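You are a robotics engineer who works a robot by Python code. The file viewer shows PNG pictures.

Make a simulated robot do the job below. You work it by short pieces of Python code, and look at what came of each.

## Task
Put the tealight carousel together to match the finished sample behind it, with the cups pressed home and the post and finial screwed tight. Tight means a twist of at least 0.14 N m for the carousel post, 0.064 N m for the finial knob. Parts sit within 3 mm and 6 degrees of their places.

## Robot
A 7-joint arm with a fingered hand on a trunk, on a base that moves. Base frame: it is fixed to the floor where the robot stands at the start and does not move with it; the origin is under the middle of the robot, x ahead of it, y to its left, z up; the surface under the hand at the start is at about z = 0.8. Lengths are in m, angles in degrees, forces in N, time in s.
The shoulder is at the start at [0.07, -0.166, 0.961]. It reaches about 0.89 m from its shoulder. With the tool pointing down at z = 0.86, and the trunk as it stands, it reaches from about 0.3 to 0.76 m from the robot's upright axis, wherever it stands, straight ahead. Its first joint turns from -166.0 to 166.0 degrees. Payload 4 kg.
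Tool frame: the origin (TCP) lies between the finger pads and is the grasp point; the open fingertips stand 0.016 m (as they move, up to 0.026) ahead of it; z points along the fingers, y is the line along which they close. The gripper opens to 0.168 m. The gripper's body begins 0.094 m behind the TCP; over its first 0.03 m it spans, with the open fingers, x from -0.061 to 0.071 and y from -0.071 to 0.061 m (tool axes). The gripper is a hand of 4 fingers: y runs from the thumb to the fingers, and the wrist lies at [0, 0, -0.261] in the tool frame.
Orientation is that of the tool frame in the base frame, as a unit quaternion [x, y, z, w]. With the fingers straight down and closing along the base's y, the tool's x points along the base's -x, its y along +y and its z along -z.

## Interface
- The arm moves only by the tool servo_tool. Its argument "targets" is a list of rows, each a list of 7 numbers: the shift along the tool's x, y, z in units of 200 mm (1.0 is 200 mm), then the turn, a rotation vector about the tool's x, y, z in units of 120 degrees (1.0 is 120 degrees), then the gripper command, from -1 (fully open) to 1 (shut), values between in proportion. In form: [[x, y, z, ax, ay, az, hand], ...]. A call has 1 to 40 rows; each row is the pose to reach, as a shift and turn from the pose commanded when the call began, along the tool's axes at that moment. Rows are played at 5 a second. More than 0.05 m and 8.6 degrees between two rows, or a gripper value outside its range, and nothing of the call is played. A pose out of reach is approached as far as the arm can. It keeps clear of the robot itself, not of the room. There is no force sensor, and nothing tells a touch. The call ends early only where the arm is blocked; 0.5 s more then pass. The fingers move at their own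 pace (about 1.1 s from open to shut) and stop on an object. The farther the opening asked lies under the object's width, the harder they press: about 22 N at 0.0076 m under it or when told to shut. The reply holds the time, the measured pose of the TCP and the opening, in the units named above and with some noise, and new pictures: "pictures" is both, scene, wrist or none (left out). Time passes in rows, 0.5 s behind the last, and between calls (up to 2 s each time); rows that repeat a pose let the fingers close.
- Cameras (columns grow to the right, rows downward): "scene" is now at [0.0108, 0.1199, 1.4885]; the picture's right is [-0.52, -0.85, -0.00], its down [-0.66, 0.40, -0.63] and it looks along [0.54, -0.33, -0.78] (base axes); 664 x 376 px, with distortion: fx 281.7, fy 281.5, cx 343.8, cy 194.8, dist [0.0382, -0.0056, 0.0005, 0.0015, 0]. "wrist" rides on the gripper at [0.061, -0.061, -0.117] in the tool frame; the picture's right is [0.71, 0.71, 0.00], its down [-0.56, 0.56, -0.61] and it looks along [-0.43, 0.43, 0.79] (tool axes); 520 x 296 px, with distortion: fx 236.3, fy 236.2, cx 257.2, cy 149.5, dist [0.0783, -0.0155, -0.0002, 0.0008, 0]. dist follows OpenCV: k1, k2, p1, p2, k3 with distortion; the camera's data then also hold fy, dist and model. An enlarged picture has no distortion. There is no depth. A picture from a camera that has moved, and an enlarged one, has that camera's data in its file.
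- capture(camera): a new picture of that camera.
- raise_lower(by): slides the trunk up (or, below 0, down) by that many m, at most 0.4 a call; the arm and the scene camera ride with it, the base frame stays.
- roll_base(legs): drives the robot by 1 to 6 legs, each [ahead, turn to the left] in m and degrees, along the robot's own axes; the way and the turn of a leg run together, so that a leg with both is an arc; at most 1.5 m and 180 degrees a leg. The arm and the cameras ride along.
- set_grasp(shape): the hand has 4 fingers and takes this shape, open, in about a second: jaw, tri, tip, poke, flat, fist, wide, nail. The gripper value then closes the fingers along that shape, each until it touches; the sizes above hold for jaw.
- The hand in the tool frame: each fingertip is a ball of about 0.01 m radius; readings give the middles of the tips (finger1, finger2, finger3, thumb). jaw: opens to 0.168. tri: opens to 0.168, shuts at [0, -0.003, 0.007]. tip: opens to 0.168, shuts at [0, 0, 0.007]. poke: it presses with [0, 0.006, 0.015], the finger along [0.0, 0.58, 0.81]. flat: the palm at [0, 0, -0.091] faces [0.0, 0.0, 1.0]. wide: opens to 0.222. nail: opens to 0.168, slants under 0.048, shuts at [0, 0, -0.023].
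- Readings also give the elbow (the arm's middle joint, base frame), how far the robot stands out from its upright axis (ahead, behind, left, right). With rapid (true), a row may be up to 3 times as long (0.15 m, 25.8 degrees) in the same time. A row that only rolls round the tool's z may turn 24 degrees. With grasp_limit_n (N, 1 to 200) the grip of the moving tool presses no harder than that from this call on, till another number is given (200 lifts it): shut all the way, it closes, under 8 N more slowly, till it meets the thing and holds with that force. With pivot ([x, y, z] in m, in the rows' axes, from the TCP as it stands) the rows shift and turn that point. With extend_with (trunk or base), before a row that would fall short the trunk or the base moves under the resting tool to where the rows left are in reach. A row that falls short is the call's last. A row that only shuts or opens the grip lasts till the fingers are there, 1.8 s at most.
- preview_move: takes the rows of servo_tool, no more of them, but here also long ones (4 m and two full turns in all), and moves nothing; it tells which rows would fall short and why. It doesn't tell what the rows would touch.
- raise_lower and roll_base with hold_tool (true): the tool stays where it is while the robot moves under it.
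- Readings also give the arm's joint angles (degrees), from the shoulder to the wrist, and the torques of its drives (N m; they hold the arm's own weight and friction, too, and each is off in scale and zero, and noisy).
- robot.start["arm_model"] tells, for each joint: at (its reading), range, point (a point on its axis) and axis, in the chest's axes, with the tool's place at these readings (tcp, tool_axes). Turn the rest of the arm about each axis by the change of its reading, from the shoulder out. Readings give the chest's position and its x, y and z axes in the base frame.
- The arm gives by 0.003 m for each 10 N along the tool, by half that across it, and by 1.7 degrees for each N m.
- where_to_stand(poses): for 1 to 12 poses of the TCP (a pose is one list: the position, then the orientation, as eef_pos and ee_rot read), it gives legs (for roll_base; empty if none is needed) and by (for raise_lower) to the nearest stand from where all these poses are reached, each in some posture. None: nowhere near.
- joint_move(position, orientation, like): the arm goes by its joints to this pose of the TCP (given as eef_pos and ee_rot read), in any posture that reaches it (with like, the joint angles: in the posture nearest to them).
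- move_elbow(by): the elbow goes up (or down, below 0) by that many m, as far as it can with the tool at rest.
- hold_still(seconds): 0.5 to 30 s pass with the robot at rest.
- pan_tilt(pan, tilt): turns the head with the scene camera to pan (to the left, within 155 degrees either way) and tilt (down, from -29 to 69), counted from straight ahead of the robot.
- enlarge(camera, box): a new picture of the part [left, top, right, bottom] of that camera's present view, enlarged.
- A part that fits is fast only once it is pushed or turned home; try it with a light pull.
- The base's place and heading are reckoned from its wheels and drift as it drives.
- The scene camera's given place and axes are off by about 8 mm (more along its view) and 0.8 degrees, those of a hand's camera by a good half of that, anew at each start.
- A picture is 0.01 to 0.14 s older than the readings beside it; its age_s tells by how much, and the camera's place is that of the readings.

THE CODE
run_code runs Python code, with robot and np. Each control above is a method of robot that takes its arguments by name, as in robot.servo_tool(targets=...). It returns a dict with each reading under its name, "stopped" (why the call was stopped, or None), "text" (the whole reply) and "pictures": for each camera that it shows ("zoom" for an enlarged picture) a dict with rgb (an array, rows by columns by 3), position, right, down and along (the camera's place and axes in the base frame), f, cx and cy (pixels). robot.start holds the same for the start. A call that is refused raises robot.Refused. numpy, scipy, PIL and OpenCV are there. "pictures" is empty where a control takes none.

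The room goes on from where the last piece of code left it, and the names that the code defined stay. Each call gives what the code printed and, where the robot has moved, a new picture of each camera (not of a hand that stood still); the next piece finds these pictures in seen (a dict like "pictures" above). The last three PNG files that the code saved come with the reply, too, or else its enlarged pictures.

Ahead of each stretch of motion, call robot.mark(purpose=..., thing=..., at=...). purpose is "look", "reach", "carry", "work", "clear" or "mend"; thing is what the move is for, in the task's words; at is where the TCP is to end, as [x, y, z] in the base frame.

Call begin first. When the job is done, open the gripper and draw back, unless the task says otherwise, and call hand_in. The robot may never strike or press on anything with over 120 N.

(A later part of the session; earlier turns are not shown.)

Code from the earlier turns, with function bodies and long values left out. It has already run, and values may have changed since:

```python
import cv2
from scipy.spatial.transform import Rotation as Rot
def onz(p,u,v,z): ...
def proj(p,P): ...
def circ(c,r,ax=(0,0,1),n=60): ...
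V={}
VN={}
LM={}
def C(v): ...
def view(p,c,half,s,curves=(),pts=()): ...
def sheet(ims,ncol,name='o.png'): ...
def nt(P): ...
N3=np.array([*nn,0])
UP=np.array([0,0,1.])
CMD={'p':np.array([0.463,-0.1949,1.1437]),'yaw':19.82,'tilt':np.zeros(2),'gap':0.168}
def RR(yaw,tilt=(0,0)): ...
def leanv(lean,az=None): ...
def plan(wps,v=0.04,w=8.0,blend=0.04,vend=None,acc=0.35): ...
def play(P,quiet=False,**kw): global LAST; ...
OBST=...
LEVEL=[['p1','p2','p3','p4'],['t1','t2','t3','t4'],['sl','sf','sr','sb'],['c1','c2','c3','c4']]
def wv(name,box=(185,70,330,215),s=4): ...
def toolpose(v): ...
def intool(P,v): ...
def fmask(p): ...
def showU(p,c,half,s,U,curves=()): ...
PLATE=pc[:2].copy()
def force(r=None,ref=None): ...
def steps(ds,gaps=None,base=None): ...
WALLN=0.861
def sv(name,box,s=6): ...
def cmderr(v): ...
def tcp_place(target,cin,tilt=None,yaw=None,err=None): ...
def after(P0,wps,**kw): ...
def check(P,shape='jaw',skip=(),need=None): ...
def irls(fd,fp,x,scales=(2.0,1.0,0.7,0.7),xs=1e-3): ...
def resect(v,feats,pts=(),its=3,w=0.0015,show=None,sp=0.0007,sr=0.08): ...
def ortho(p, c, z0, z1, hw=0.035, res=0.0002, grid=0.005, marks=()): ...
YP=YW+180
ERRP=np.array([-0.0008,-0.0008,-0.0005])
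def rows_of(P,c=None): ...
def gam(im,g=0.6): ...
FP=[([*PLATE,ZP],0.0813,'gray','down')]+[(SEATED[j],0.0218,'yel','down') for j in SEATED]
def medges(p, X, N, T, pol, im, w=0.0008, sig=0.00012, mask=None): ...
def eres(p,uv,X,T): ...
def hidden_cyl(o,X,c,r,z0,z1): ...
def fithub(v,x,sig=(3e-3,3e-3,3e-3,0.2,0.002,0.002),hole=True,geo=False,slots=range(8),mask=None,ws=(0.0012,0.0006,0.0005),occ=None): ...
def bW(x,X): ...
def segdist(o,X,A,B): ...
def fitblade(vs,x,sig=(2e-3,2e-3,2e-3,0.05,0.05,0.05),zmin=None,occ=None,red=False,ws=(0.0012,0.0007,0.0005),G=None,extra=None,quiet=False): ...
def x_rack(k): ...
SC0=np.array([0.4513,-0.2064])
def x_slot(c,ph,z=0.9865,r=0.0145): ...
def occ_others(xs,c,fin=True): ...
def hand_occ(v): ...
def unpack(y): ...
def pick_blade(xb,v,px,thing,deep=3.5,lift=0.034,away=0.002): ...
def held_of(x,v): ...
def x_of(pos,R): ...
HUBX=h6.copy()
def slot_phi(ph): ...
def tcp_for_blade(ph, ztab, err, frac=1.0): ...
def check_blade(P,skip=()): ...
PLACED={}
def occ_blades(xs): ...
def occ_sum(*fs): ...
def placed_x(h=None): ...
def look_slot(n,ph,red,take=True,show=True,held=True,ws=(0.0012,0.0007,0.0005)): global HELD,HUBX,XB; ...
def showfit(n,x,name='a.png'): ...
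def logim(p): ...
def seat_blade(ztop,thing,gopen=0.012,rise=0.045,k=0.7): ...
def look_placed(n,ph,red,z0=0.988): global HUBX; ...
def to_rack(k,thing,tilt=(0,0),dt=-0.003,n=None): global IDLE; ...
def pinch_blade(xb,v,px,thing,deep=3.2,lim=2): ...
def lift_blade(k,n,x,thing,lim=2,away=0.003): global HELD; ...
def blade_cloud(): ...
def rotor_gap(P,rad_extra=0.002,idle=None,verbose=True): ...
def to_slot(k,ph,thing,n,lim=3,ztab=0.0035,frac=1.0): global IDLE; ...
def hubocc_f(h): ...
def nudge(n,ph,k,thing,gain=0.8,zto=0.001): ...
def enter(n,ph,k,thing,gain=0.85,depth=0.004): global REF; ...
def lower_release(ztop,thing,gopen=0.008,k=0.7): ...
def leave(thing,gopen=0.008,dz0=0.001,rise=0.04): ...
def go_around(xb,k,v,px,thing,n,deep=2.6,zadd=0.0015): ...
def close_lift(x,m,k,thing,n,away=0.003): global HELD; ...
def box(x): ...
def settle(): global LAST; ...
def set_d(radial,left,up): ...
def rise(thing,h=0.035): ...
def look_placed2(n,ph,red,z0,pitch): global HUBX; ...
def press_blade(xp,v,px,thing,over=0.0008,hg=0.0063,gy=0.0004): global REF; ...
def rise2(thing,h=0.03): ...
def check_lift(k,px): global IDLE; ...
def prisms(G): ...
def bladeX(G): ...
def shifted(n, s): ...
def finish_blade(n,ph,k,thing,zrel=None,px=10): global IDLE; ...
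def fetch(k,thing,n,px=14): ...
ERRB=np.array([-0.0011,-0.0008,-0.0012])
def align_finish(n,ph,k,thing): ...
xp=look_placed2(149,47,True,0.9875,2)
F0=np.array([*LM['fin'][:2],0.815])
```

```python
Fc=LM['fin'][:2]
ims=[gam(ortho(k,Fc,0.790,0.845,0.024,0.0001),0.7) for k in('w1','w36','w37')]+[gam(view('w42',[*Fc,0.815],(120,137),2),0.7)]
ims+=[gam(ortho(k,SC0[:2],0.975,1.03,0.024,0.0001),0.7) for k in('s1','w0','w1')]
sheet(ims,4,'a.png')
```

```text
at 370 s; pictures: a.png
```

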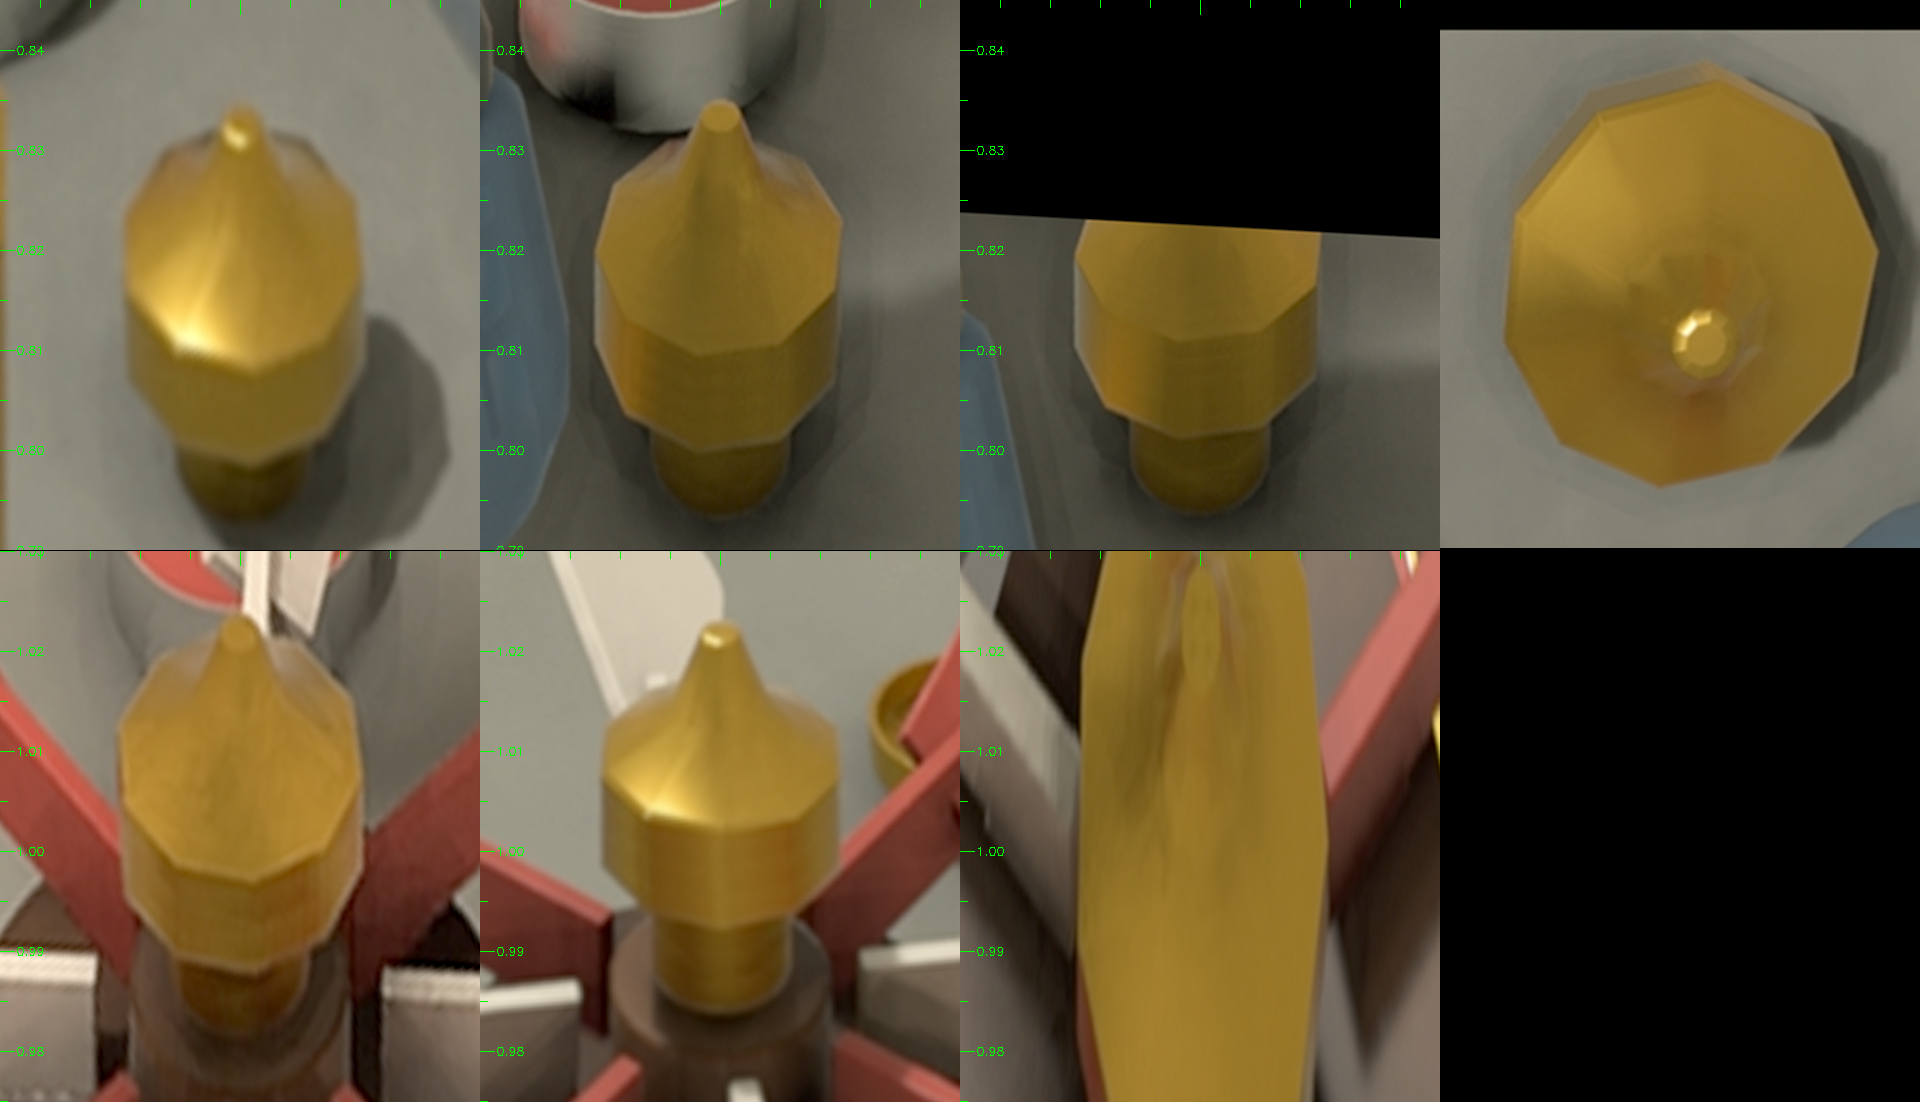

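```python
FG=dict(rb=0.0122,z0=0.0108,z1=0.0200,rn=0.0068,h=0.0335,rt=0.0019)
def fR(x): return Rot.from_rotvec([x[3],x[4],0])*Rot.from_rotvec([0,0,x[5]])
def fin_pts(g):
    # kind, point, outward, tangent (finial axes); kinds: 0 upper ring, 1 lower ring, 2 upright edges, 3 foot circle, 4 tip circle
    out=[]; A=np.radians(np.arange(11)*36); Vx=np.stack([np.cos(A),np.sin(A),0*A],1)
    for k,z in((0,g['z1']),(1,g['z0'])):
        for i in range(10):
            n_=Vx[i]+Vx[i+1]; n_/=np.linalg.norm(n_); t_=Vx[i+1]-Vx[i]; t_/=np.linalg.norm(t_)
            for u_ in np.linspace(0.18,0.82,5): out.append((k,g['rb']*(Vx[i]*(1-u_)+Vx[i+1]*u_)+UP*z,n_,t_))
    for i in range(10):
        for u_ in np.linspace(0.15,0.85,6): out.append((2,g['rb']*Vx[i]+UP*(g['z0']+(g['z1']-g['z0'])*u_),Vx[i],UP))
    for k,z,r_,m in((3,0,g['rn'],48),(4,g['h'],g['rt'],16)):
        for a in np.linspace(0,2*np.pi,m,endpoint=False):
            n_=np.array([np.cos(a),np.sin(a),0]); out.append((k,n_*r_+UP*z,n_,np.array([-n_[1],n_[0],0])))
    return [np.array([o[j] for o in out]) for j in range(4)]
def fin_hidden(o,X,g,m=0.0003):
    # o, X in the finial's axes: does the ray from X to o pass through the finial?
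    d=o-X; d/=np.linalg.norm(d,axis=1)[:,None]; s=np.arange(0.0015,0.04,0.0004); Q=X[:,None]+s[None,:,None]*d[:,None]
    rr=np.interp(Q[...,2],[-1e-4,0,g['z0']-1e-4,g['z0'],g['z1'],0.0255,g['h'],g['h']+1e-4],[-1,g['rn'],g['rn'],g['rb']*0.93,g['rb']*0.93,0.005+m,g['rt'],-1])
    return (np.hypot(Q[...,0],Q[...,1])<rr-m).any(1)
def fin_edges(v,x,g,w,occ=None,kinds=(0,1,2,3,4),thr=0.25):
    p=C(v); K,X,N_,T_=fin_pts(g); R=fR(x); o=R.inv().apply(p['position']-x[:3]); d=o-X; d/=np.linalg.norm(d,axis=1)[:,None]
    front=(d*N_).sum(1); vis=np.zeros(len(K),bool)
    topn=N_*0.6+UP*0.8
    vis|=(K==0)&((front>0.05)|((d*topn).sum(1)>0.05)); vis|=(K==1)&(front>0.08); vis|=(K==3)&(front>0.1); vis|=(K==4)&(front<-0.2)&(d[:,2]<0.9)
    c_,s_=np.cos(np.radians(18)),np.sin(np.radians(18)); Tn=np.cross(UP,N_)
    f1=(d*(N_*c_+Tn*s_)).sum(1); f2=(d*(N_*c_-Tn*s_)).sum(1); vis|=(K==2)&(f1*f2<0)&(d[:,2]<0.93)
    vis&=~fin_hidden(o,X,g)&np.isin(K,kinds)
    Xw=R.apply(X)+x[:3]; Tw=R.apply(T_)
    if occ is not None: vis&=~occ(p['position'],Xw)
    I=np.where(vis)[0]
    if not len(I): return dict(v=v,p=p,I=I,uv=np.zeros((0,2)),sd=1e-4)
    Nw=np.cross(Tw[I],R.apply(d[I])); Nw/=np.linalg.norm(Nw,axis=1)[:,None]
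    uv,gs,ok,ds=medges(p,Xw[I],Nw,Tw[I],0,p['rgb'].astype(np.float32),w,0.00012 if v[0]=='w' else 0.0002,mask=cv2.dilate(fmask(p).astype(np.uint8),np.ones((3,3),np.uint8)) if v[0]=='w' else None)
    ok&=gs>thr
    dist=np.linalg.norm(p['position']-x[:3])
    return dict(v=v,p=p,I=I[ok],uv=uv[ok],sd=max(0.00008,0.45*dist/p['f']))
def fitfin(vs,x,sig=(2e-3,2e-3,2e-3,0.05,0.05,0.3),ws=(0.0012,0.0007,0.0005),occ=None,g=None,free=(),quiet=False,kinds=(0,1,2,3,4)):
    g=dict(g or FG); x0=np.array([*x,*[g[k] for k in free]],float); y=x0.copy(); sg=np.array([*sig,*[1e-3]*len(free)])
    gg=lambda y:{**g,**dict(zip(free,y[6:]))}
    for w in ws:
        Es=[fin_edges(v,y[:6],gg(y),max(w,0.0008) if v[0]=='s' else w,occ_sum(hand_occ(v),occ) if occ else hand_occ(v),kinds) for v in vs]; Es=[e for e in Es if len(e['I'])]
        def fd(z):
            K,X,N_,T_=fin_pts(gg(z)) if free else fitfin.M; R=fR(z)
            return np.concatenate([eres(e['p'],e['uv'],R.apply(X[e['I']])+z[:3],R.apply(T_[e['I']]))/e['sd'] for e in Es])
        fitfin.M=fin_pts(g)
        y=irls(fd,lambda z:(z-x0)/sg,y)
    r=fd(y); fitfin.E=Es; fitfin.g=gg(y); fitfin.cov=np.linalg.inv(irls.J.T@irls.J); fitfin.inl=int((np.abs(r)<1.5).sum())
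    if not quiet: print('finial foot',y[:3].round(5),'tilt',np.degrees(y[3:5]).round(2),'facet',np.degrees(y[5]).round(1),'n',[len(e['I']) for e in Es],'inl',fitfin.inl,'med',np.median(np.abs(r)).round(2),'sd',(np.sqrt(np.diag(fitfin.cov))[:5]*[1e3,1e3,1e3,57.3,57.3]).round(2),{k:round(fitfin.g[k]*1e3,2) for k in free})
    return y[:6]
def fitfin0(vs,x,**kw):
    best=None
    for a in range(0,36,6):
        y=np.array(x,float); y[5]=np.radians(a); y=fitfin(vs,y,quiet=True,**{k:v for k,v in kw.items() if k!='free'})
        if best is None or fitfin.inl>best[0]: best=(fitfin.inl,y)
    y=np.array(x,float); y[5]=best[1][5]; kw2=dict(kw); return fitfin(vs,y,**kw2)
def showfin(vs,x,name='a.png',size=0.024,px=300,ncol=3):
    ims=[]; K,X,N_,T_=fin_pts(FG); Xw=fR(x).apply(X)+x[:3]; Em={e['v']:e['uv'] for e in fitfin.E}; c=x[:3]+fR(x).apply([0,0,0.013])
    for v in vs:
        p=C(v); half=size*p['f']/((c-p['position'])@p['along']); s=px/half
        ims.append(gam(showU(p,c,half,s,Em.get(v,np.zeros((0,2))),[np.zeros((0,3))+1,Xw][1:] and [Xw[:0].reshape(0,3)+0,Xw][1:]*0 or ()),0.65))
        q=view.last
        for a in proj(q,Xw): cv2.circle(ims[-1],tuple(np.round(a*16).astype(int)),10,(0,255,255),-1,cv2.LINE_AA,4)
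    sheet(ims,ncol,name)
xf=fitfin0(['w36','w38','w42'],[*Fc,0.7995,0,0,0],sig=(2e-3,2e-3,1e-3,1e-4,1e-4,0.3),free=('rb','z0','z1','rn','h','rt'))
gT=dict(fitfin.g); FG.update(gT); showfin(['w36','w38','w42'],xf)
xs_=fitfin0(['s1','w0'],[*SC0[:2],0.9887,0,0,0],sig=(2e-3,2e-3,2e-3,1e-4,1e-4,0.3)); showfin(['s1','w0'],xs_,'b.png')
```

```text
finial foot [ 0.815  -0.0813  0.8007] tilt [-0. -0.] facet -5.0 n [102, 76, 56] inl 160 med 0.93 sd [0.02 0.03 0.14 0.01 0.01] {'rb': np.float64(12.43), 'z0': np.float64(11.65), 'z1': np.float64(20.69), 'rn': np.float64(6.65), 'h': np.float64(32.44), 'rt': np.float64(2.06)}
finial foot [ 0.4512 -0.2064  0.9892] tilt [-0.  0.] facet 2.0 n [106, 83] inl 150 med 0.5 sd [0.04 0.03 0.04 0.01 0.01] {}
at 370 s; pictures: a.png, b.png
```

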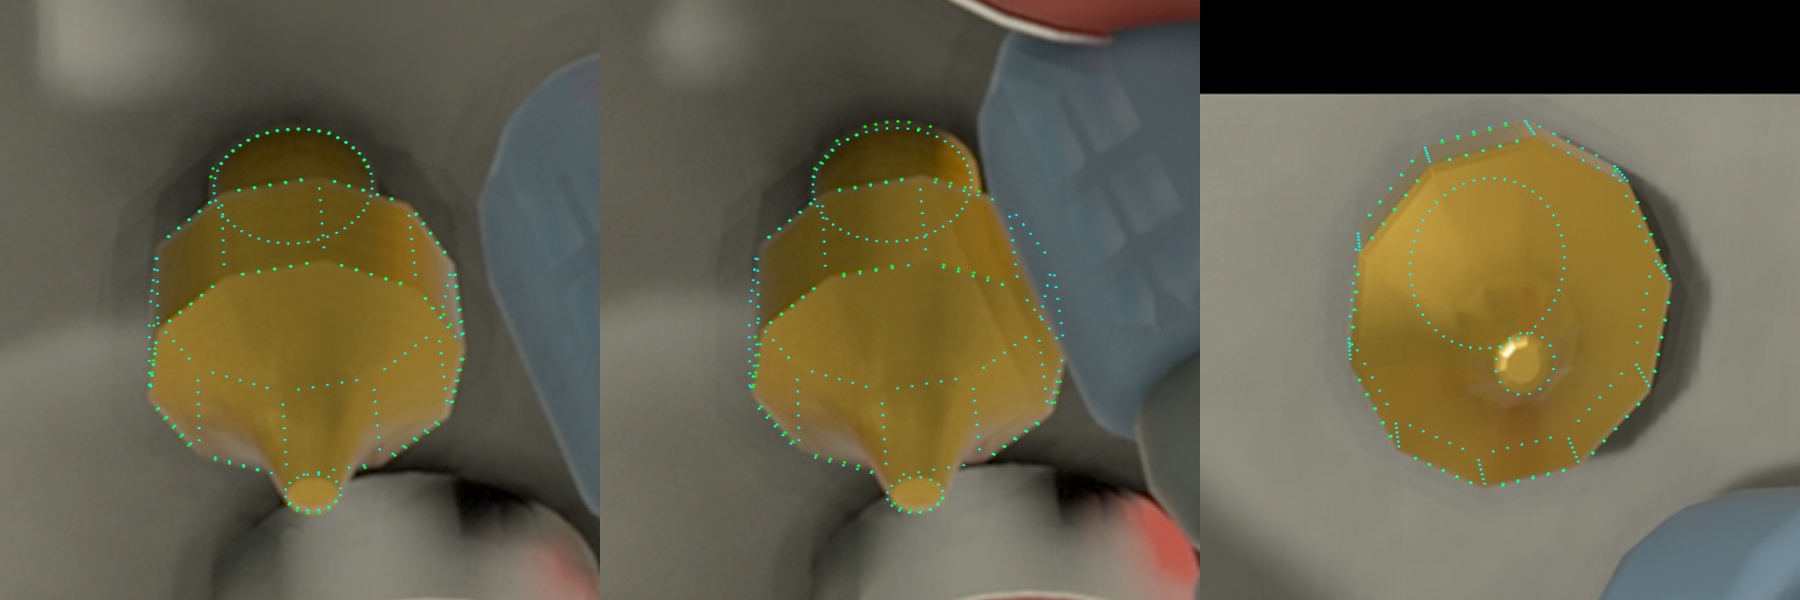

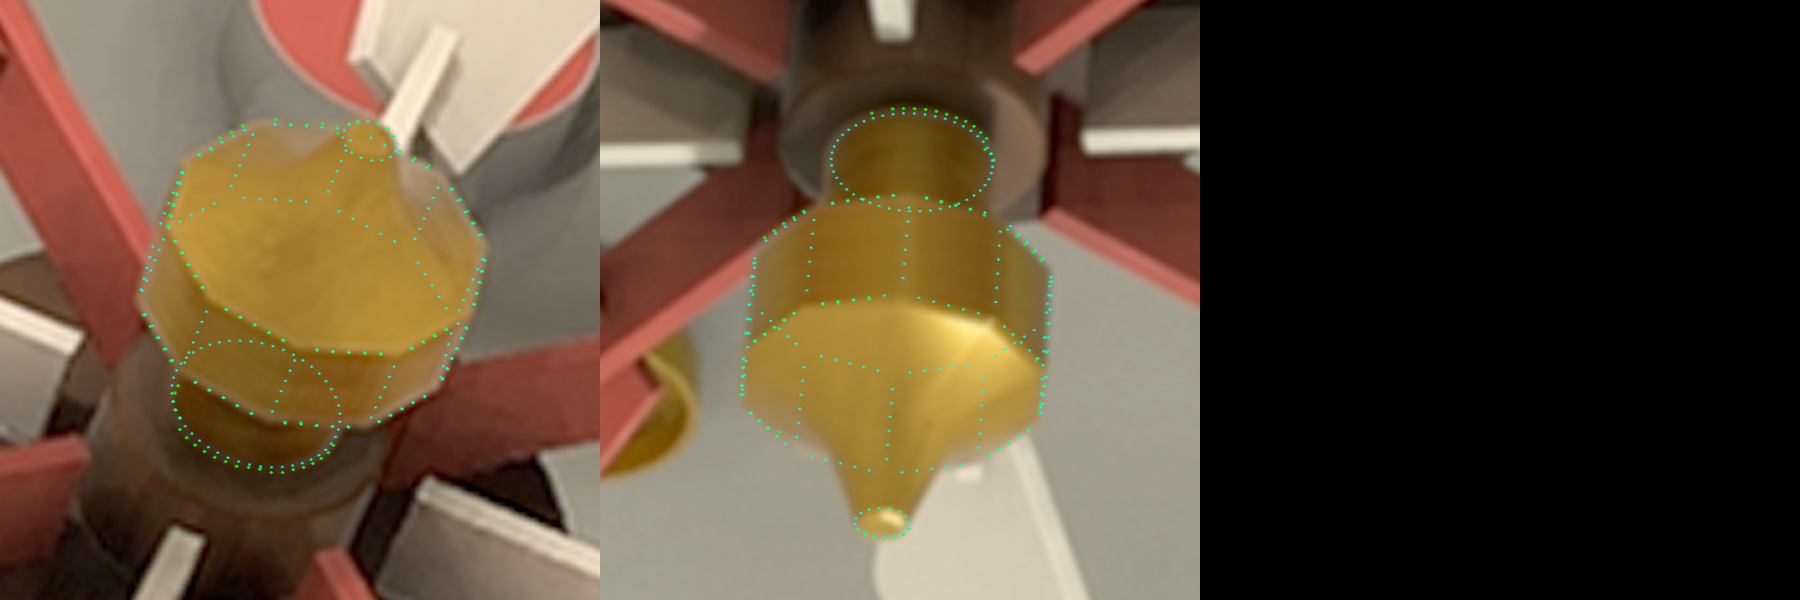

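```python
FG.update(rb=0.0125,z0=0.012,z1=0.021,rn=0.007,h=0.033,rt=0.002)
xs_=fitfin(['s1','w0'],xs_-[0,0,0.0004,0,0,0],sig=(2e-3,2e-3,2e-3,1e-4,1e-4,0.3),free=('rb','z0','z1','rn','h'))
x_=fitfin(['w36'],xf-[0,0,0.0004,0,0,0],sig=(1e-3,1e-3,1e-3,1e-4,1e-4,0.3),free=('z0','z1','rn','h'))
XSF=fitfin(['s1','w0'],xs_,sig=(2e-3,2e-3,2e-3,1e-4,1e-4,0.3)); xf=fitfin(['w36','w38','w42'],xf,sig=(2e-3,2e-3,2e-3,1e-4,1e-4,0.3))
print(nt(xf[:3]),WALLN)
sc=seen['scene']
for nm,uv in dict(pink=(300,160),yellow=(291,143),purple=(271,158)).items():
    print(nm,onz(sc,uv,0.85), nt(onz(sc,uv,0.85)))
```

```text
finial foot [ 0.4513 -0.2064  0.9889] tilt [-0.  0.] facet 1.6 n [107, 89] inl 182 med 0.35 sd [0.04 0.03 0.12 0.01 0.01] {'rb': np.float64(12.42), 'z0': np.float64(11.95), 'z1': np.float64(21.06), 'rn': np.float64(6.93), 'h': np.float64(32.8)}
finial foot [ 0.8151 -0.081   0.8008] tilt [-0. -0.] facet -5.2 n [102] inl 94 med 0.23 sd [0.05 0.22 0.27 0.01 0.01] {'z0': np.float64(11.92), 'z1': np.float64(20.97), 'rn': np.float64(6.49), 'h': np.float64(32.86)}
finial foot [ 0.4514 -0.2064  0.9889] tilt [-0.  0.] facet 1.4 n [106, 88] inl 176 med 0.37 sd [0.04 0.03 0.03 0.01 0.01] {}
finial foot [ 0.815  -0.0813  0.8004] tilt [-0. -0.] facet -5.1 n [90, 78, 56] inl 144 med 1.03 sd [0.02 0.03 0.04 0.01 0.01] {}
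[0.8001 0.1754] 0.861
Traceback (most recent call last):
  File "code190", line 8, in <module>
    print(nm,onz(sc,uv,0.85), nt(onz(sc,uv,0.85)))
             ~~~^^^^^^^^^^^^
TypeError: onz() missing 1 required positional argument: 'z'
at 370 s; pictures: none, as the robot has not moved
```

```python
FG.update(rb=0.01245,z0=0.012,z1=0.021,rn=0.0069,h=0.0329,rt=0.002)
for nm,uv in dict(pink=(300,159),yellow=(291,143),purple=(271,157),blue=(265,141),green=(246,154)).items():
    q_=onz(sc,*uv,0.86); print(nm,q_,nt(q_)); OBST['pot_'+nm]=(q_[:2].copy(),0.035,0.8,0.875)
FIN=np.array([0.815,-0.0813,0.8000])
tlF=leanv(2.5); RF=RR(YP,tlF)
ballz=FIN[2]+0.0162
gF=np.array([*FIN[:2],ballz])-RF.apply([0,0,0.0062])-N3*0.0008
hovF=gF-RF.apply([0,0,0.024])
print(gF,hovF)
keep=dict(CMD); CMD['gap']=0.168
Pf=plan([dict(p=[0.63,0.02,1.045],yaw=40,tilt=tlF,gap=0.06,blend=0.05),dict(p=hovF-N3*0.045+UP*0.13,yaw=YP,gap=0.034,blend=0.06),dict(p=hovF+UP*0.03-N3*0.006,gap=0.032,v=0.03,blend=0.02),dict(p=hovF-N3*0.003,v=0.018)],v=0.045)
check(Pf); print(Pf.round(3))
check(after(Pf,[dict(p=gF)],v=0.01))
pv=robot.preview_move(targets=rows_of(Pf)); print(pv['text'][:200])
CMD.update(keep)
```

```text
pink [0.7882 0.1388 0.86  ] [0.7063 0.3764]
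yellow [0.8794 0.1626 0.86  ] [0.7857 0.4273]
purple [0.8183 0.2376 0.86  ] [0.7043 0.4796]
blue [0.9094 0.2558 0.86  ] [0.7853 0.5252]
green [0.8511 0.3234 0.86  ] [0.7089 0.5713]
[ 0.814  -0.081   0.8224] [ 0.813  -0.0806  0.8464]
rows 14 {'wall': (0.0099, 13), 'table': (0.0288, 13), 'fin': (0.0024, 13), 'myrotor': (0.0163, 4)}
[[ 0.554  0.055  1.04  45.984 -0.159 -2.067  0.155]
 [ 0.573  0.046  1.041 44.491 -0.313 -2.144  0.131]
 [ 0.597  0.035  1.042 42.56  -0.504 -2.24   0.102]
 [ 0.629  0.019  1.039 39.943 -0.685 -2.331  0.072]
 [ 0.666 -0.002  1.027 36.659 -0.774 -2.376  0.053]
 [ 0.701 -0.024  1.01  33.415 -0.775 -2.377  0.047]
 [ 0.735 -0.045  0.993 30.252 -0.775 -2.377  0.041]
 [ 0.763 -0.061  0.97  28.061 -0.775 -2.377  0.036]
 [ 0.781 -0.07   0.943 27.07  -0.775 -2.377  0.034]
 [ 0.793 -0.074  0.915 26.935 -0.775 -2.377  0.033]
 [ 0.803 -0.077  0.888 26.935 -0.775 -2.377  0.032]
 [ 0.808 -0.079  0.865 26.935 -0.775 -2.377  0.032]
 [ 0.81  -0.08   0.853 26.935 -0.775 -2.377  0.032]
 [ 0.81  -0.08   0.846 26.935 -0.775 -2.377  0.032]]
rows 19 {'wall': (0.0059, 18), 'table': (0.0048, 18), 'fin': (0.0005, 15), 'myrotor': (0.0163, 4)}
every row is in reach
fingertips at the last pose, as now bent (base frame): [[0.7, -0.137, 0.856], [0.802, -0.063, 0.839], [0.921, -0.025, 0.863], [0.82, -0.099, 0.841]]
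at 370 s; pictures: scene, wrist
```

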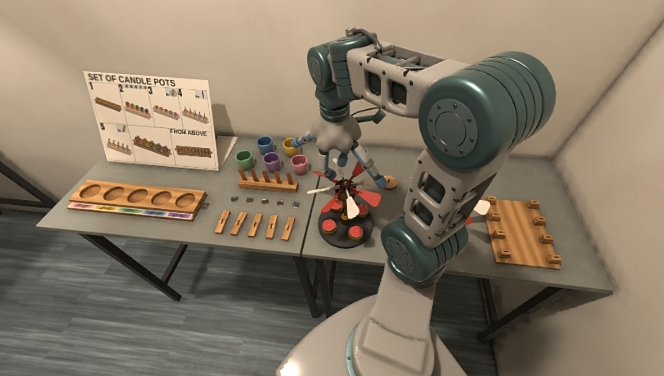

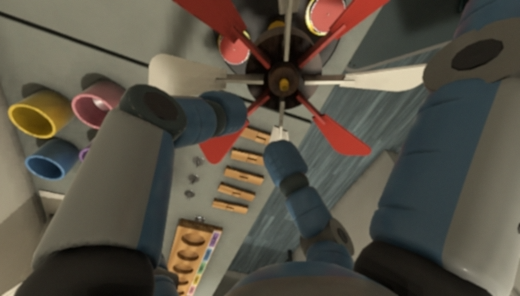

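```python
hv=hovF-N3*0.002
robot.mark(purpose='reach',thing='finial knob',at=[float(v) for v in hv])
LAST=robot.set_grasp(shape='jaw'); CMD['gap']=0.168; print(LAST['stopped'],LAST['finger_gap'],LAST['fingertips'])
Pf=plan([dict(p=[0.655,0.007,1.046],yaw=39,tilt=tlF,gap=0.055,blend=0.04),dict(p=hovF-N3*0.045+UP*0.13,yaw=YP,gap=0.034,blend=0.06),dict(p=hovF+UP*0.03-N3*0.006,gap=0.032,v=0.03,blend=0.02),dict(p=hv,v=0.018)],v=0.045)
check(Pf,need=0.002)
r=play(Pf,grasp_limit_n=6); print('reach' in r['text'])
wv('w150',(185,70,330,215),5); sv('s150',(335,125,395,175))
xw=fitfin(['w150'],xf,sig=(3e-3,3e-3,1e-3,1e-4,1e-4,0.05),ws=(0.003,0.002,0.001,0.0006,0.0005)); showfin(['w150','s150'],xw)
print('in tool',(intool(xw[:3]+UP*0.0165,'w150')*1e3).round(2),'cmderr',(cmderr('w150')*1e3).round(1))
```

```text
None 0.168 [[0.0932, 0.0001, 0.0074], [0.0002, 0.0928, 0.0073], [-0.0946, -0.0002, 0.0067], [0.0007, -0.0921, 0.0067]]
rows 14 {'wall': (0.0089, 13), 'table': (0.0288, 13), 'fin': (0.0028, 13), 'myrotor': (0.0234, 0)}
t 374.2 rows 14 cmd [ 0.8111 -0.08    0.8464] 26.9 err mm [-0.8 -1.3  0.4] deg [-0.17 -0.09  0.13] gap 0.0331 stopped None
  q [44.0, -19.3, 57.7, 59.9, 1.4, 60.0, -123.0] tau [0.17, -0.41, -15.43, -9.1, -0.1, -0.14, 0.05] chest z 1.0987
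  tips [[0.024, -0.0001, 0.0063], [0.0004, 0.0252, 0.0064], [-0.0253, -0.0003, 0.0061], [0.0004, -0.0255, 0.0061]]
False
finial foot [ 0.8147 -0.0816  0.7997] tilt [-0. -0.] facet -5.7 n [69] inl 56 med 0.64 sd [0.04 0.09 0.16 0.01 0.01] {}
in tool [-2.71 -0.96 30.1 ] cmderr [-0.5 -1.5 -0.2]
at 374 s; pictures: scene, wrist, a.png
```

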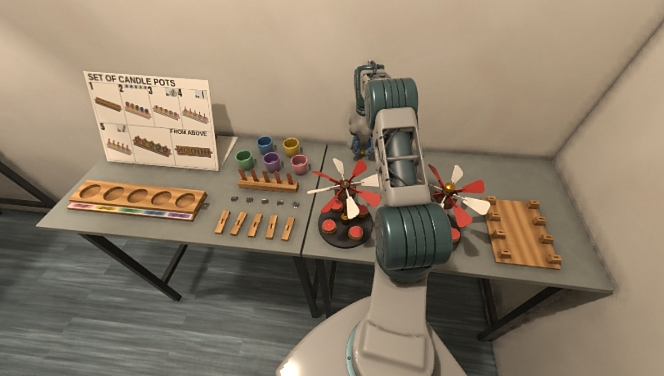

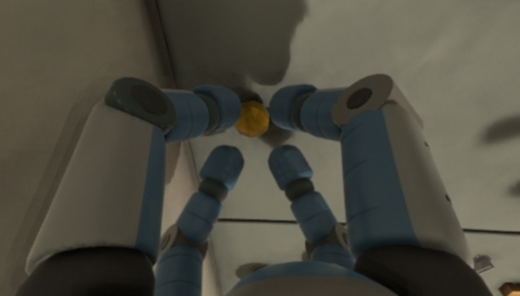

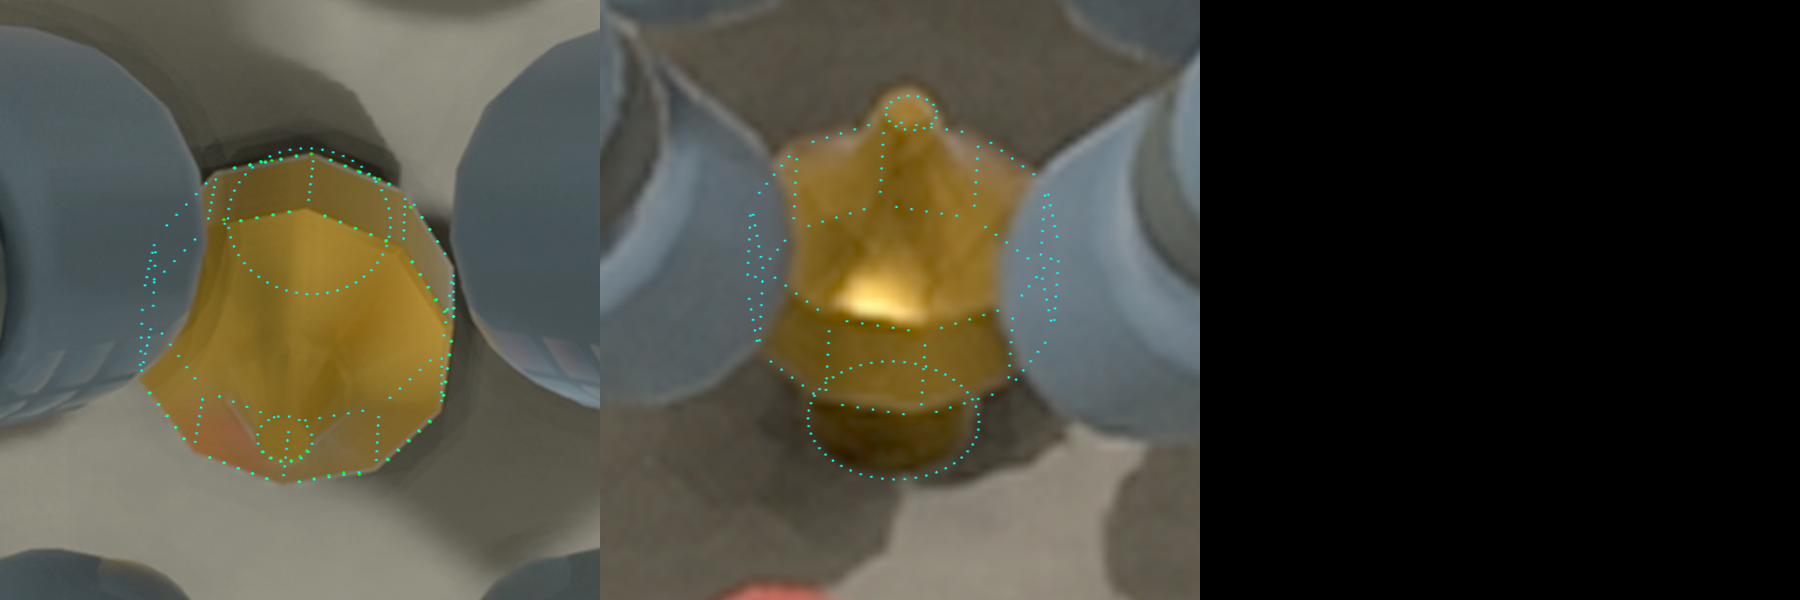

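```python
t_,R_=toolpose('w150'); dv=R_.apply(intool(xw[:3]+UP*0.0163,'w150')-np.array([-0.0004,0,0.0060])); print(dv*1e3)
lat=np.array([dv[0],dv[1],0])*0.85
Pd=steps([lat*0.6+UP*dv[2]*0.12,lat*0.9+UP*dv[2]*0.38,lat+UP*dv[2]*0.68,lat+UP*dv[2]*0.9,lat+UP*dv[2]])
check(Pd,skip=('fin',),need=0.002)
robot.mark(purpose='reach',thing='finial knob',at=[float(v) for v in Pd[-1][:3]])
REF=LAST; play(Pd); print(force(ref=REF))
wv('w151',(185,70,330,215),5); sv('s151',(335,125,395,175))
xw=fitfin(['w151'],xw,sig=(3e-3,3e-3,1e-3,1e-4,1e-4,0.05),ws=(0.002,0.001,0.0006,0.0005)); showfin(['w151','s151'],xw)
print('in tool',(intool(xw[:3]+UP*0.0165,'w151')*1e3).round(2),'cmderr',(cmderr('w151')*1e3).round(1))
```

```text
[  3.4833  -0.2    -24.1747]
rows 5 {'wall': (0.0061, 4), 'table': (0.0046, 4)}
t 375.6 rows 5 cmd [ 0.814  -0.0802  0.8222] 26.9 err mm [-0.8 -0.8 -0.3] deg [-0.17 -0.09  0.13] gap 0.0331 stopped None
  q [45.6, -21.5, 61.8, 57.3, 1.4, 58.4, -122.5] tau [0.12, -0.02, -15.83, -8.72, -0.12, -0.13, 0.02] chest z 1.0992
  tips [[0.024, -0.0001, 0.0063], [0.0, 0.0256, 0.0055], [-0.0253, -0.0003, 0.0061], [0.0004, -0.0255, 0.0061]]
[ 0.9  0.1 -0.9]
finial foot [ 0.8151 -0.0806  0.8005] tilt [-0. -0.] facet -5.6 n [104] inl 76 med 0.27 sd [0.03 0.07 0.11 0.01 0.01] {}
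in tool [-0.76 -0.27  5.34] cmderr [-0.  -0.4  0.1]
at 376 s; pictures: scene, wrist, a.png
```

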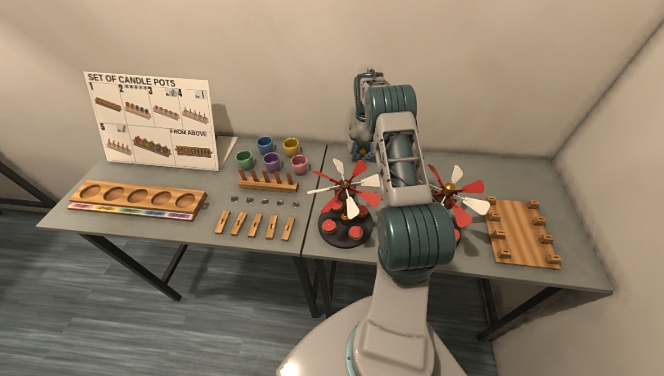

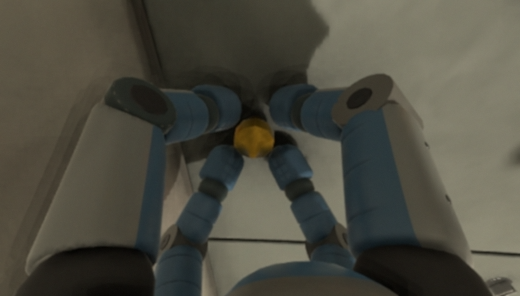

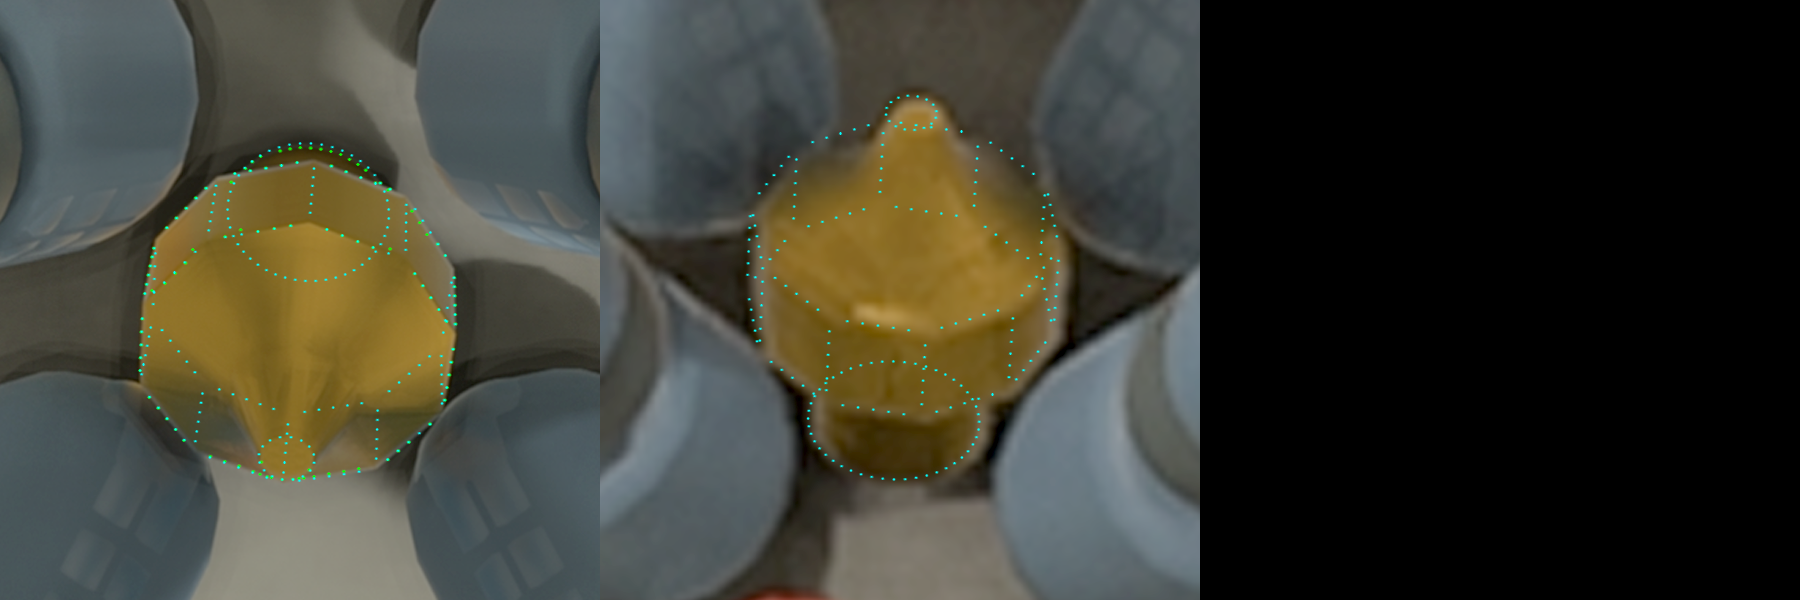

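```python
robot.mark(purpose='reach',thing='finial knob',at=[float(v) for v in CMD['p']])
play(steps([0,0],[0.012,0.012]),grasp_limit_n=6)
Pl=steps([UP*0.003,UP*0.010-N3*0.001,UP*0.022-N3*0.004])
robot.mark(purpose='carry',thing='finial knob',at=[float(v) for v in Pl[-1][:3]])
play(Pl)
wv('w152',(185,70,330,215),5); sv('s152',(335,120,395,170))
t_,R_=toolpose('w152'); t1,R1_=toolpose('w151'); x0=xw.copy(); x0[:3]=t_+R_.apply(intool(xw[:3],'w151'))
xh=fitfin(['w152'],x0,sig=(2e-3,2e-3,2e-3,0.05,0.05,0.15),ws=(0.0015,0.001,0.0006,0.0005)); showfin(['w152','s152'],xh)
print('in tool',(intool(xh[:3]+fR(xh).apply([0,0,0.0165]),'w152')*1e3).round(2),'cmderr',(cmderr('w152')*1e3).round(1))
```

```text
t 376.9 rows 2 cmd [ 0.814  -0.0802  0.8222] 26.9 err mm [-0.9 -0.6 -0.6] deg [-0.17 -0.09  0.13] gap 0.0249 stopped None
  q [45.7, -21.5, 61.8, 57.4, 1.4, 58.4, -122.5] tau [-0.02, 0.06, -15.71, -9.56, 0.04, -0.08, 0.02] chest z 1.0992
  tips [[0.0197, -0.0004, 0.0043], [0.0005, 0.0202, 0.0052], [-0.0199, 0.0004, 0.0057], [-0.0005, -0.02, 0.0065]]
t 378.0 rows 3 cmd [ 0.8102 -0.079   0.8442] 26.9 err mm [ 0.4 -1.2  0.4] deg [-0.17 -0.09  0.13] gap 0.0249 stopped None
  q [46.2, -22.3, 58.1, 59.6, 1.5, 59.8, -122.4] tau [-0.34, 0.39, -15.14, -9.71, -0.05, 0.05, -0.01] chest z 1.0992
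  tips [[0.0198, 0.0003, 0.0064], [0.0005, 0.0202, 0.0052], [-0.0199, 0.0004, 0.0057], [-0.0005, -0.02, 0.0065]]
finial foot [ 0.8106 -0.0805  0.8227] tilt [-0.26 -0.98] facet -4.3 n [51] inl 40 med 0.31 sd [0.12 0.11 0.17 0.14 0.32] {}
in tool [-0.13  0.14  5.45] cmderr [-0.2 -1.5  0.4]
at 378 s; pictures: scene, wrist, a.png
```

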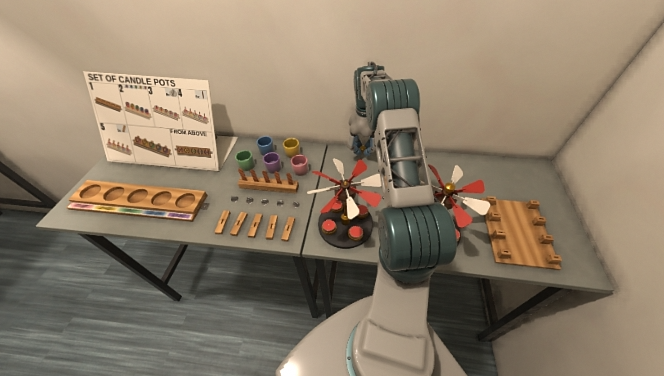

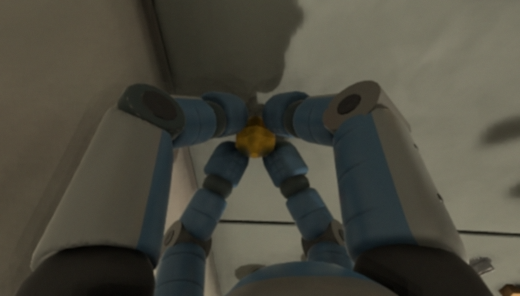

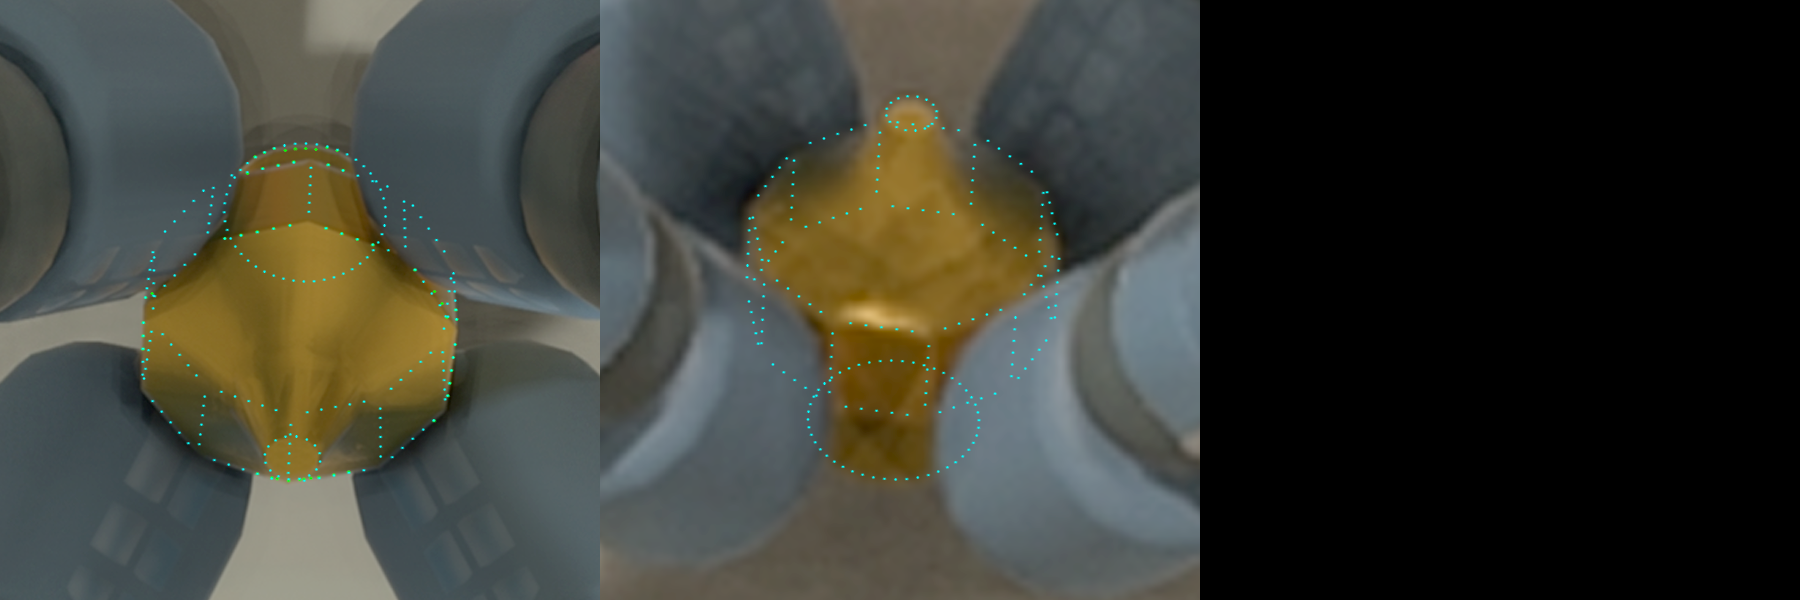

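```python
t_,R_=toolpose('w152'); FH=(intool(xh[:3],'w152'),R_.inv()*fR(xh)); print(FH[0]*1e3, np.degrees(FH[1].apply([0,0,1])[:2]), LEVEL, ERRP, ERRB)
ims=[gam(view(k,[*PLATE,0.995],60 if k[0]=='w' else 45,5 if k[0]=='w' else 6.66,[circ(np.array([*PLATE,0.997]),0.0019)]),0.7) for k in('w149','s149','w147')]
sheet(ims,3,'a.png')
```

```text
[ 0.1483  0.5017 21.9406] [-0.9653 -1.2616] [['p1', 'p2', 'p3', 'p4'], ['t1', 't2', 't3', 't4'], ['sl', 'sf', 'sr', 'sb'], ['c1', 'c2', 'c3', 'c4']] [-0.0008 -0.0008 -0.0005] [-0.0011 -0.0008 -0.0012]
at 378 s; pictures: a.png
```

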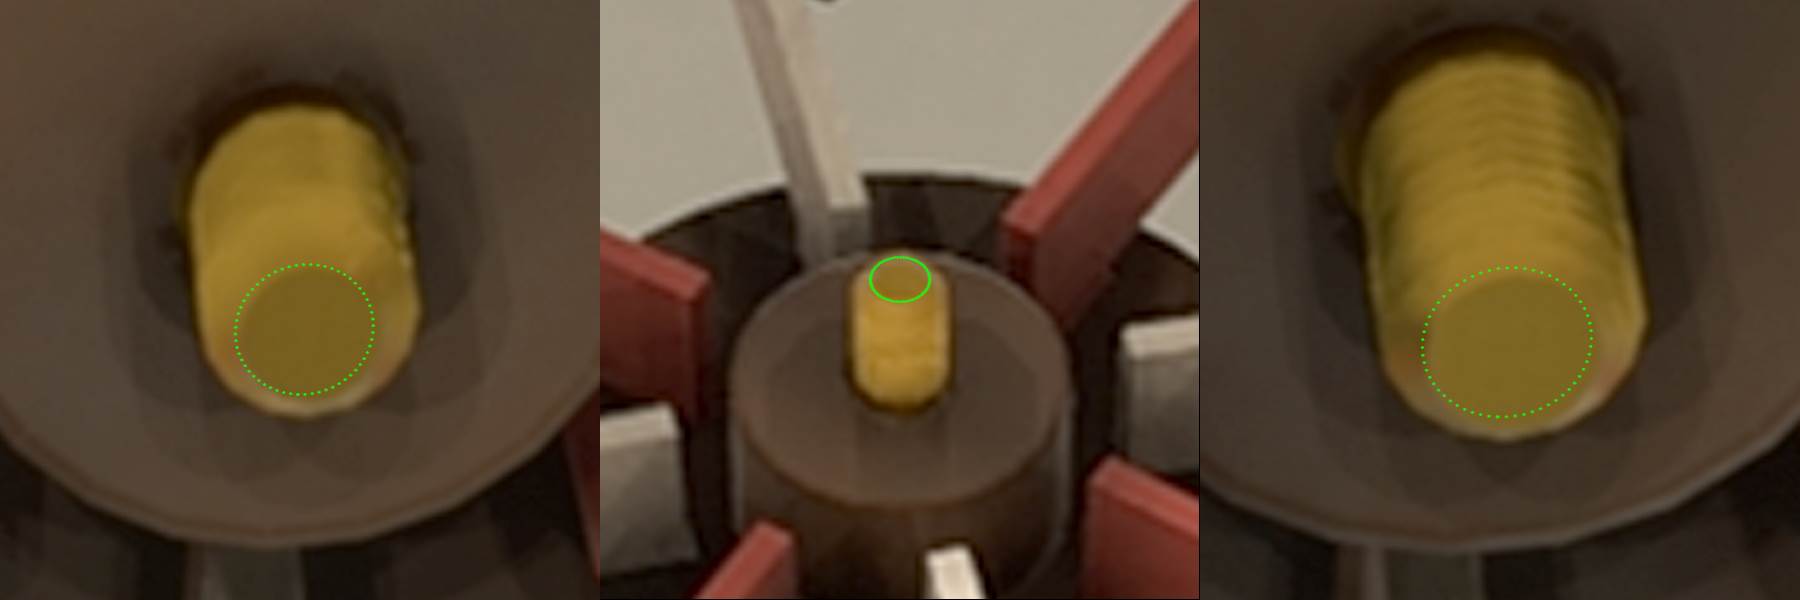

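```python
PIN=np.array([*PLATE,0.997]); ywF=34.0; tl0=np.array([0.05,0.15])
hp=tcp_place(PIN+UP*0.007,FH[0],tl0,ywF,err=np.array([-0.0008,-0.0012,-0.0005])); print(hp)
Pc=plan([dict(p=CMD['p']-N3*0.045+UP*0.13,blend=0.06),dict(p=[0.665,-0.012,1.052],tilt=tl0,yaw=ywF,blend=0.06),dict(p=hp+UP*0.024,blend=0.02),dict(p=hp,v=0.014)],v=0.042)
Pq=Pc.copy(); Pq[:,6]=0.025; check(Pq,skip=('fin',),need=0.004)
ft=np.array([s[:3]+RR(s[3],s[4:6]).apply(FH[0]) for s in Pc]); print(np.c_[np.linalg.norm(ft[:,:2]-PLATE,axis=1),ft[:,2]].round(3).tolist())
pv=robot.preview_move(targets=rows_of(Pc)); print(pv['text'][:60]); assert 'every row is in reach' in pv['text']
assert all(z>1.015 or r_>0.13 or r_<0.008 for r_,z in np.c_[np.linalg.norm(ft[:,:2]-PLATE,axis=1),ft[:,2]])
OBST.pop('fin')
robot.mark(purpose='carry',thing='finial knob',at=[float(v) for v in hp])
r=play(Pc)
def look_fin(n,x0=None,held=True,ws=(0.0012,0.0007,0.0005),take=True):
    global FH,XFN,HUBX
    vw,vs='w%d'%n,'s%d'%n
    if take: wv(vw,(165,45,345,235),5); sv(vs,(305,150,385,255))
    VN[vs]=VN['s75'].copy(); resect(vs,FP,w=0.001,its=2,sp=0.001,sr=0.03); VN.pop(vw,None)
    def guess():
        if x0 is not None: return np.array(x0,float)
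        t,R=toolpose(vw); Rf=R*FH[1]; a=Rf.apply([0,0,1]); tv=np.array([-a[1],a[0],0]); return np.array([*(t+R.apply(FH[0])),tv[0],tv[1],(Rot.from_rotvec(tv).inv()*Rf).as_rotvec()[2]])
    x=guess(); focc=lambda o,X:hidden_cyl(o,X,x[:3],0.0135,x[2]+0.011,x[2]+0.026)|hidden_cyl(o,X,x[:3],0.008,x[2]-0.001,x[2]+0.033)
    h=fithub(vw,HUBX,sig=(2e-3,2e-3,2e-3,0.2,0.004,0.004),hole=False,ws=(0.002,0.0012,0.0006,0.0005),occ=occ_sum(occ_blades(placed_x()),hand_occ(vw),focc)); look_fin.Uh=fithub.U
    try:
        hs=fithub(vs,[*HUBX[:3],h[3],0,0],sig=(2e-3,2e-3,1e-5,0.1,0.004,0.004),hole=False,ws=(0.0015,0.0008),occ=occ_sum(occ_blades(placed_x(h)),hand_occ(vs),focc)); base=hs if len(fithub.U)>15 else HUBX
    except Exception: base=HUBX
    VN[vw]=np.array([*(base[:3]-h[:3]),0,0,0]); h[:3]=base[:3]; HUBX=h.copy(); x=guess()
    x1=fitfin([vw],x,sig=(1e-3,1e-3,1e-3,0.03,0.03,0.1),ws=ws) if x0 is None else fitfin0([vw],x,sig=(1e-3,1e-3,1e-3,0.03,0.03,0.1),ws=ws)
    x=fitfin([vw,vs],x1,sig=(1e-3,1e-3,1e-3,0.03,0.03,0.1),ws=(0.0007,0.0005)); XFN=x
    pin=np.array([*HUBX[:2],0.997]); look_fin.d=pin-x[:3]
    print('foot off pin top mm: wrist',((x1[:3]-pin)*1e3).round(2),'both',((x[:3]-pin)*1e3).round(2),'body in tool',(intool(x[:3]+fR(x).apply([0,0,0.0165]),vw)*1e3).round(2),'cmderr',(cmderr(vw)*1e3).round(1))
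    if held:
        t,R=toolpose(vw); FH=(intool(x[:3],vw),R.inv()*fR(x))
    showfin([vw,vs],x,size=0.03,px=450,ncol=2); return x
FG['rn']=0.0067
xh=look_fin(153)
```

```text
[0.527  0.0413 1.0264]
rows 13 {'wall': (0.0144, 0), 'table': (0.0312, 0), 'post': (0.0147, 12), 'myhub': (0.0341, 12), 'myrotor': (0.0126, 12)}
[[0.303, 0.84], [0.292, 0.871], [0.278, 0.909], [0.258, 0.945], [0.229, 0.975], [0.196, 0.998], [0.159, 1.017], [0.119, 1.027], [0.078, 1.029], [0.037, 1.029], [0.004, 1.021], [0.001, 1.009], [0.001, 1.004]]
every row is in reach
fingertips at the last pose, as now be
t 381.1 rows 13 cmd [0.527  0.0413 1.0264] 34.0 err mm [ 0.4 -0.2 -0.2] deg [-0.27 -0.22 -0.28] gap 0.0252 stopped None
  q [52.6, -54.2, -10.4, 122.8, 0.7, 67.7, -103.0] tau [-0.08, 0.55, -4.85, -10.12, -0.09, 0.01, 0.02] chest z 1.0988
  tips [[0.0198, 0.0003, 0.0064], [0.0005, 0.0202, 0.0052], [-0.0199, 0.0004, 0.0057], [-0.0005, -0.02, 0.0065]]
resect s153 [ 0.51 -0.25 -1.05] [0. 0. 0.] inl 219 of 249 [80, 35, 33, 54, 47]
hub [0.5259 0.0417 0.9764] ang -0.52 tilt [-0.27  0.1 ] inl 18 of 18 slotpts 0 rms mm 0.019
hub [0.5257 0.0406 0.9754] ang -0.49 tilt [0.04 0.04] inl 20 of 20 slotpts 0 rms mm 0.045
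finial foot [0.5274 0.0402 1.0036] tilt [0.52 0.02] facet 2.1 n [43] inl 36 med 0.21 sd [0.11 0.12 0.18 0.12 0.29] {}
finial foot [0.5274 0.0408 1.0028] tilt [0.74 0.25] facet 2.4 n [42, 69] inl 89 med 0.47 sd [0.09 0.06 0.05 0.15 0.21] {}
foot off pin top mm: wrist [ 1.73 -0.39  6.57] both [1.72 0.19 5.78] body in tool [-0.39  0.42  5.85] cmderr [ 0.4 -1.3 -1.3]
at 381 s; pictures: scene, wrist, a.png
```

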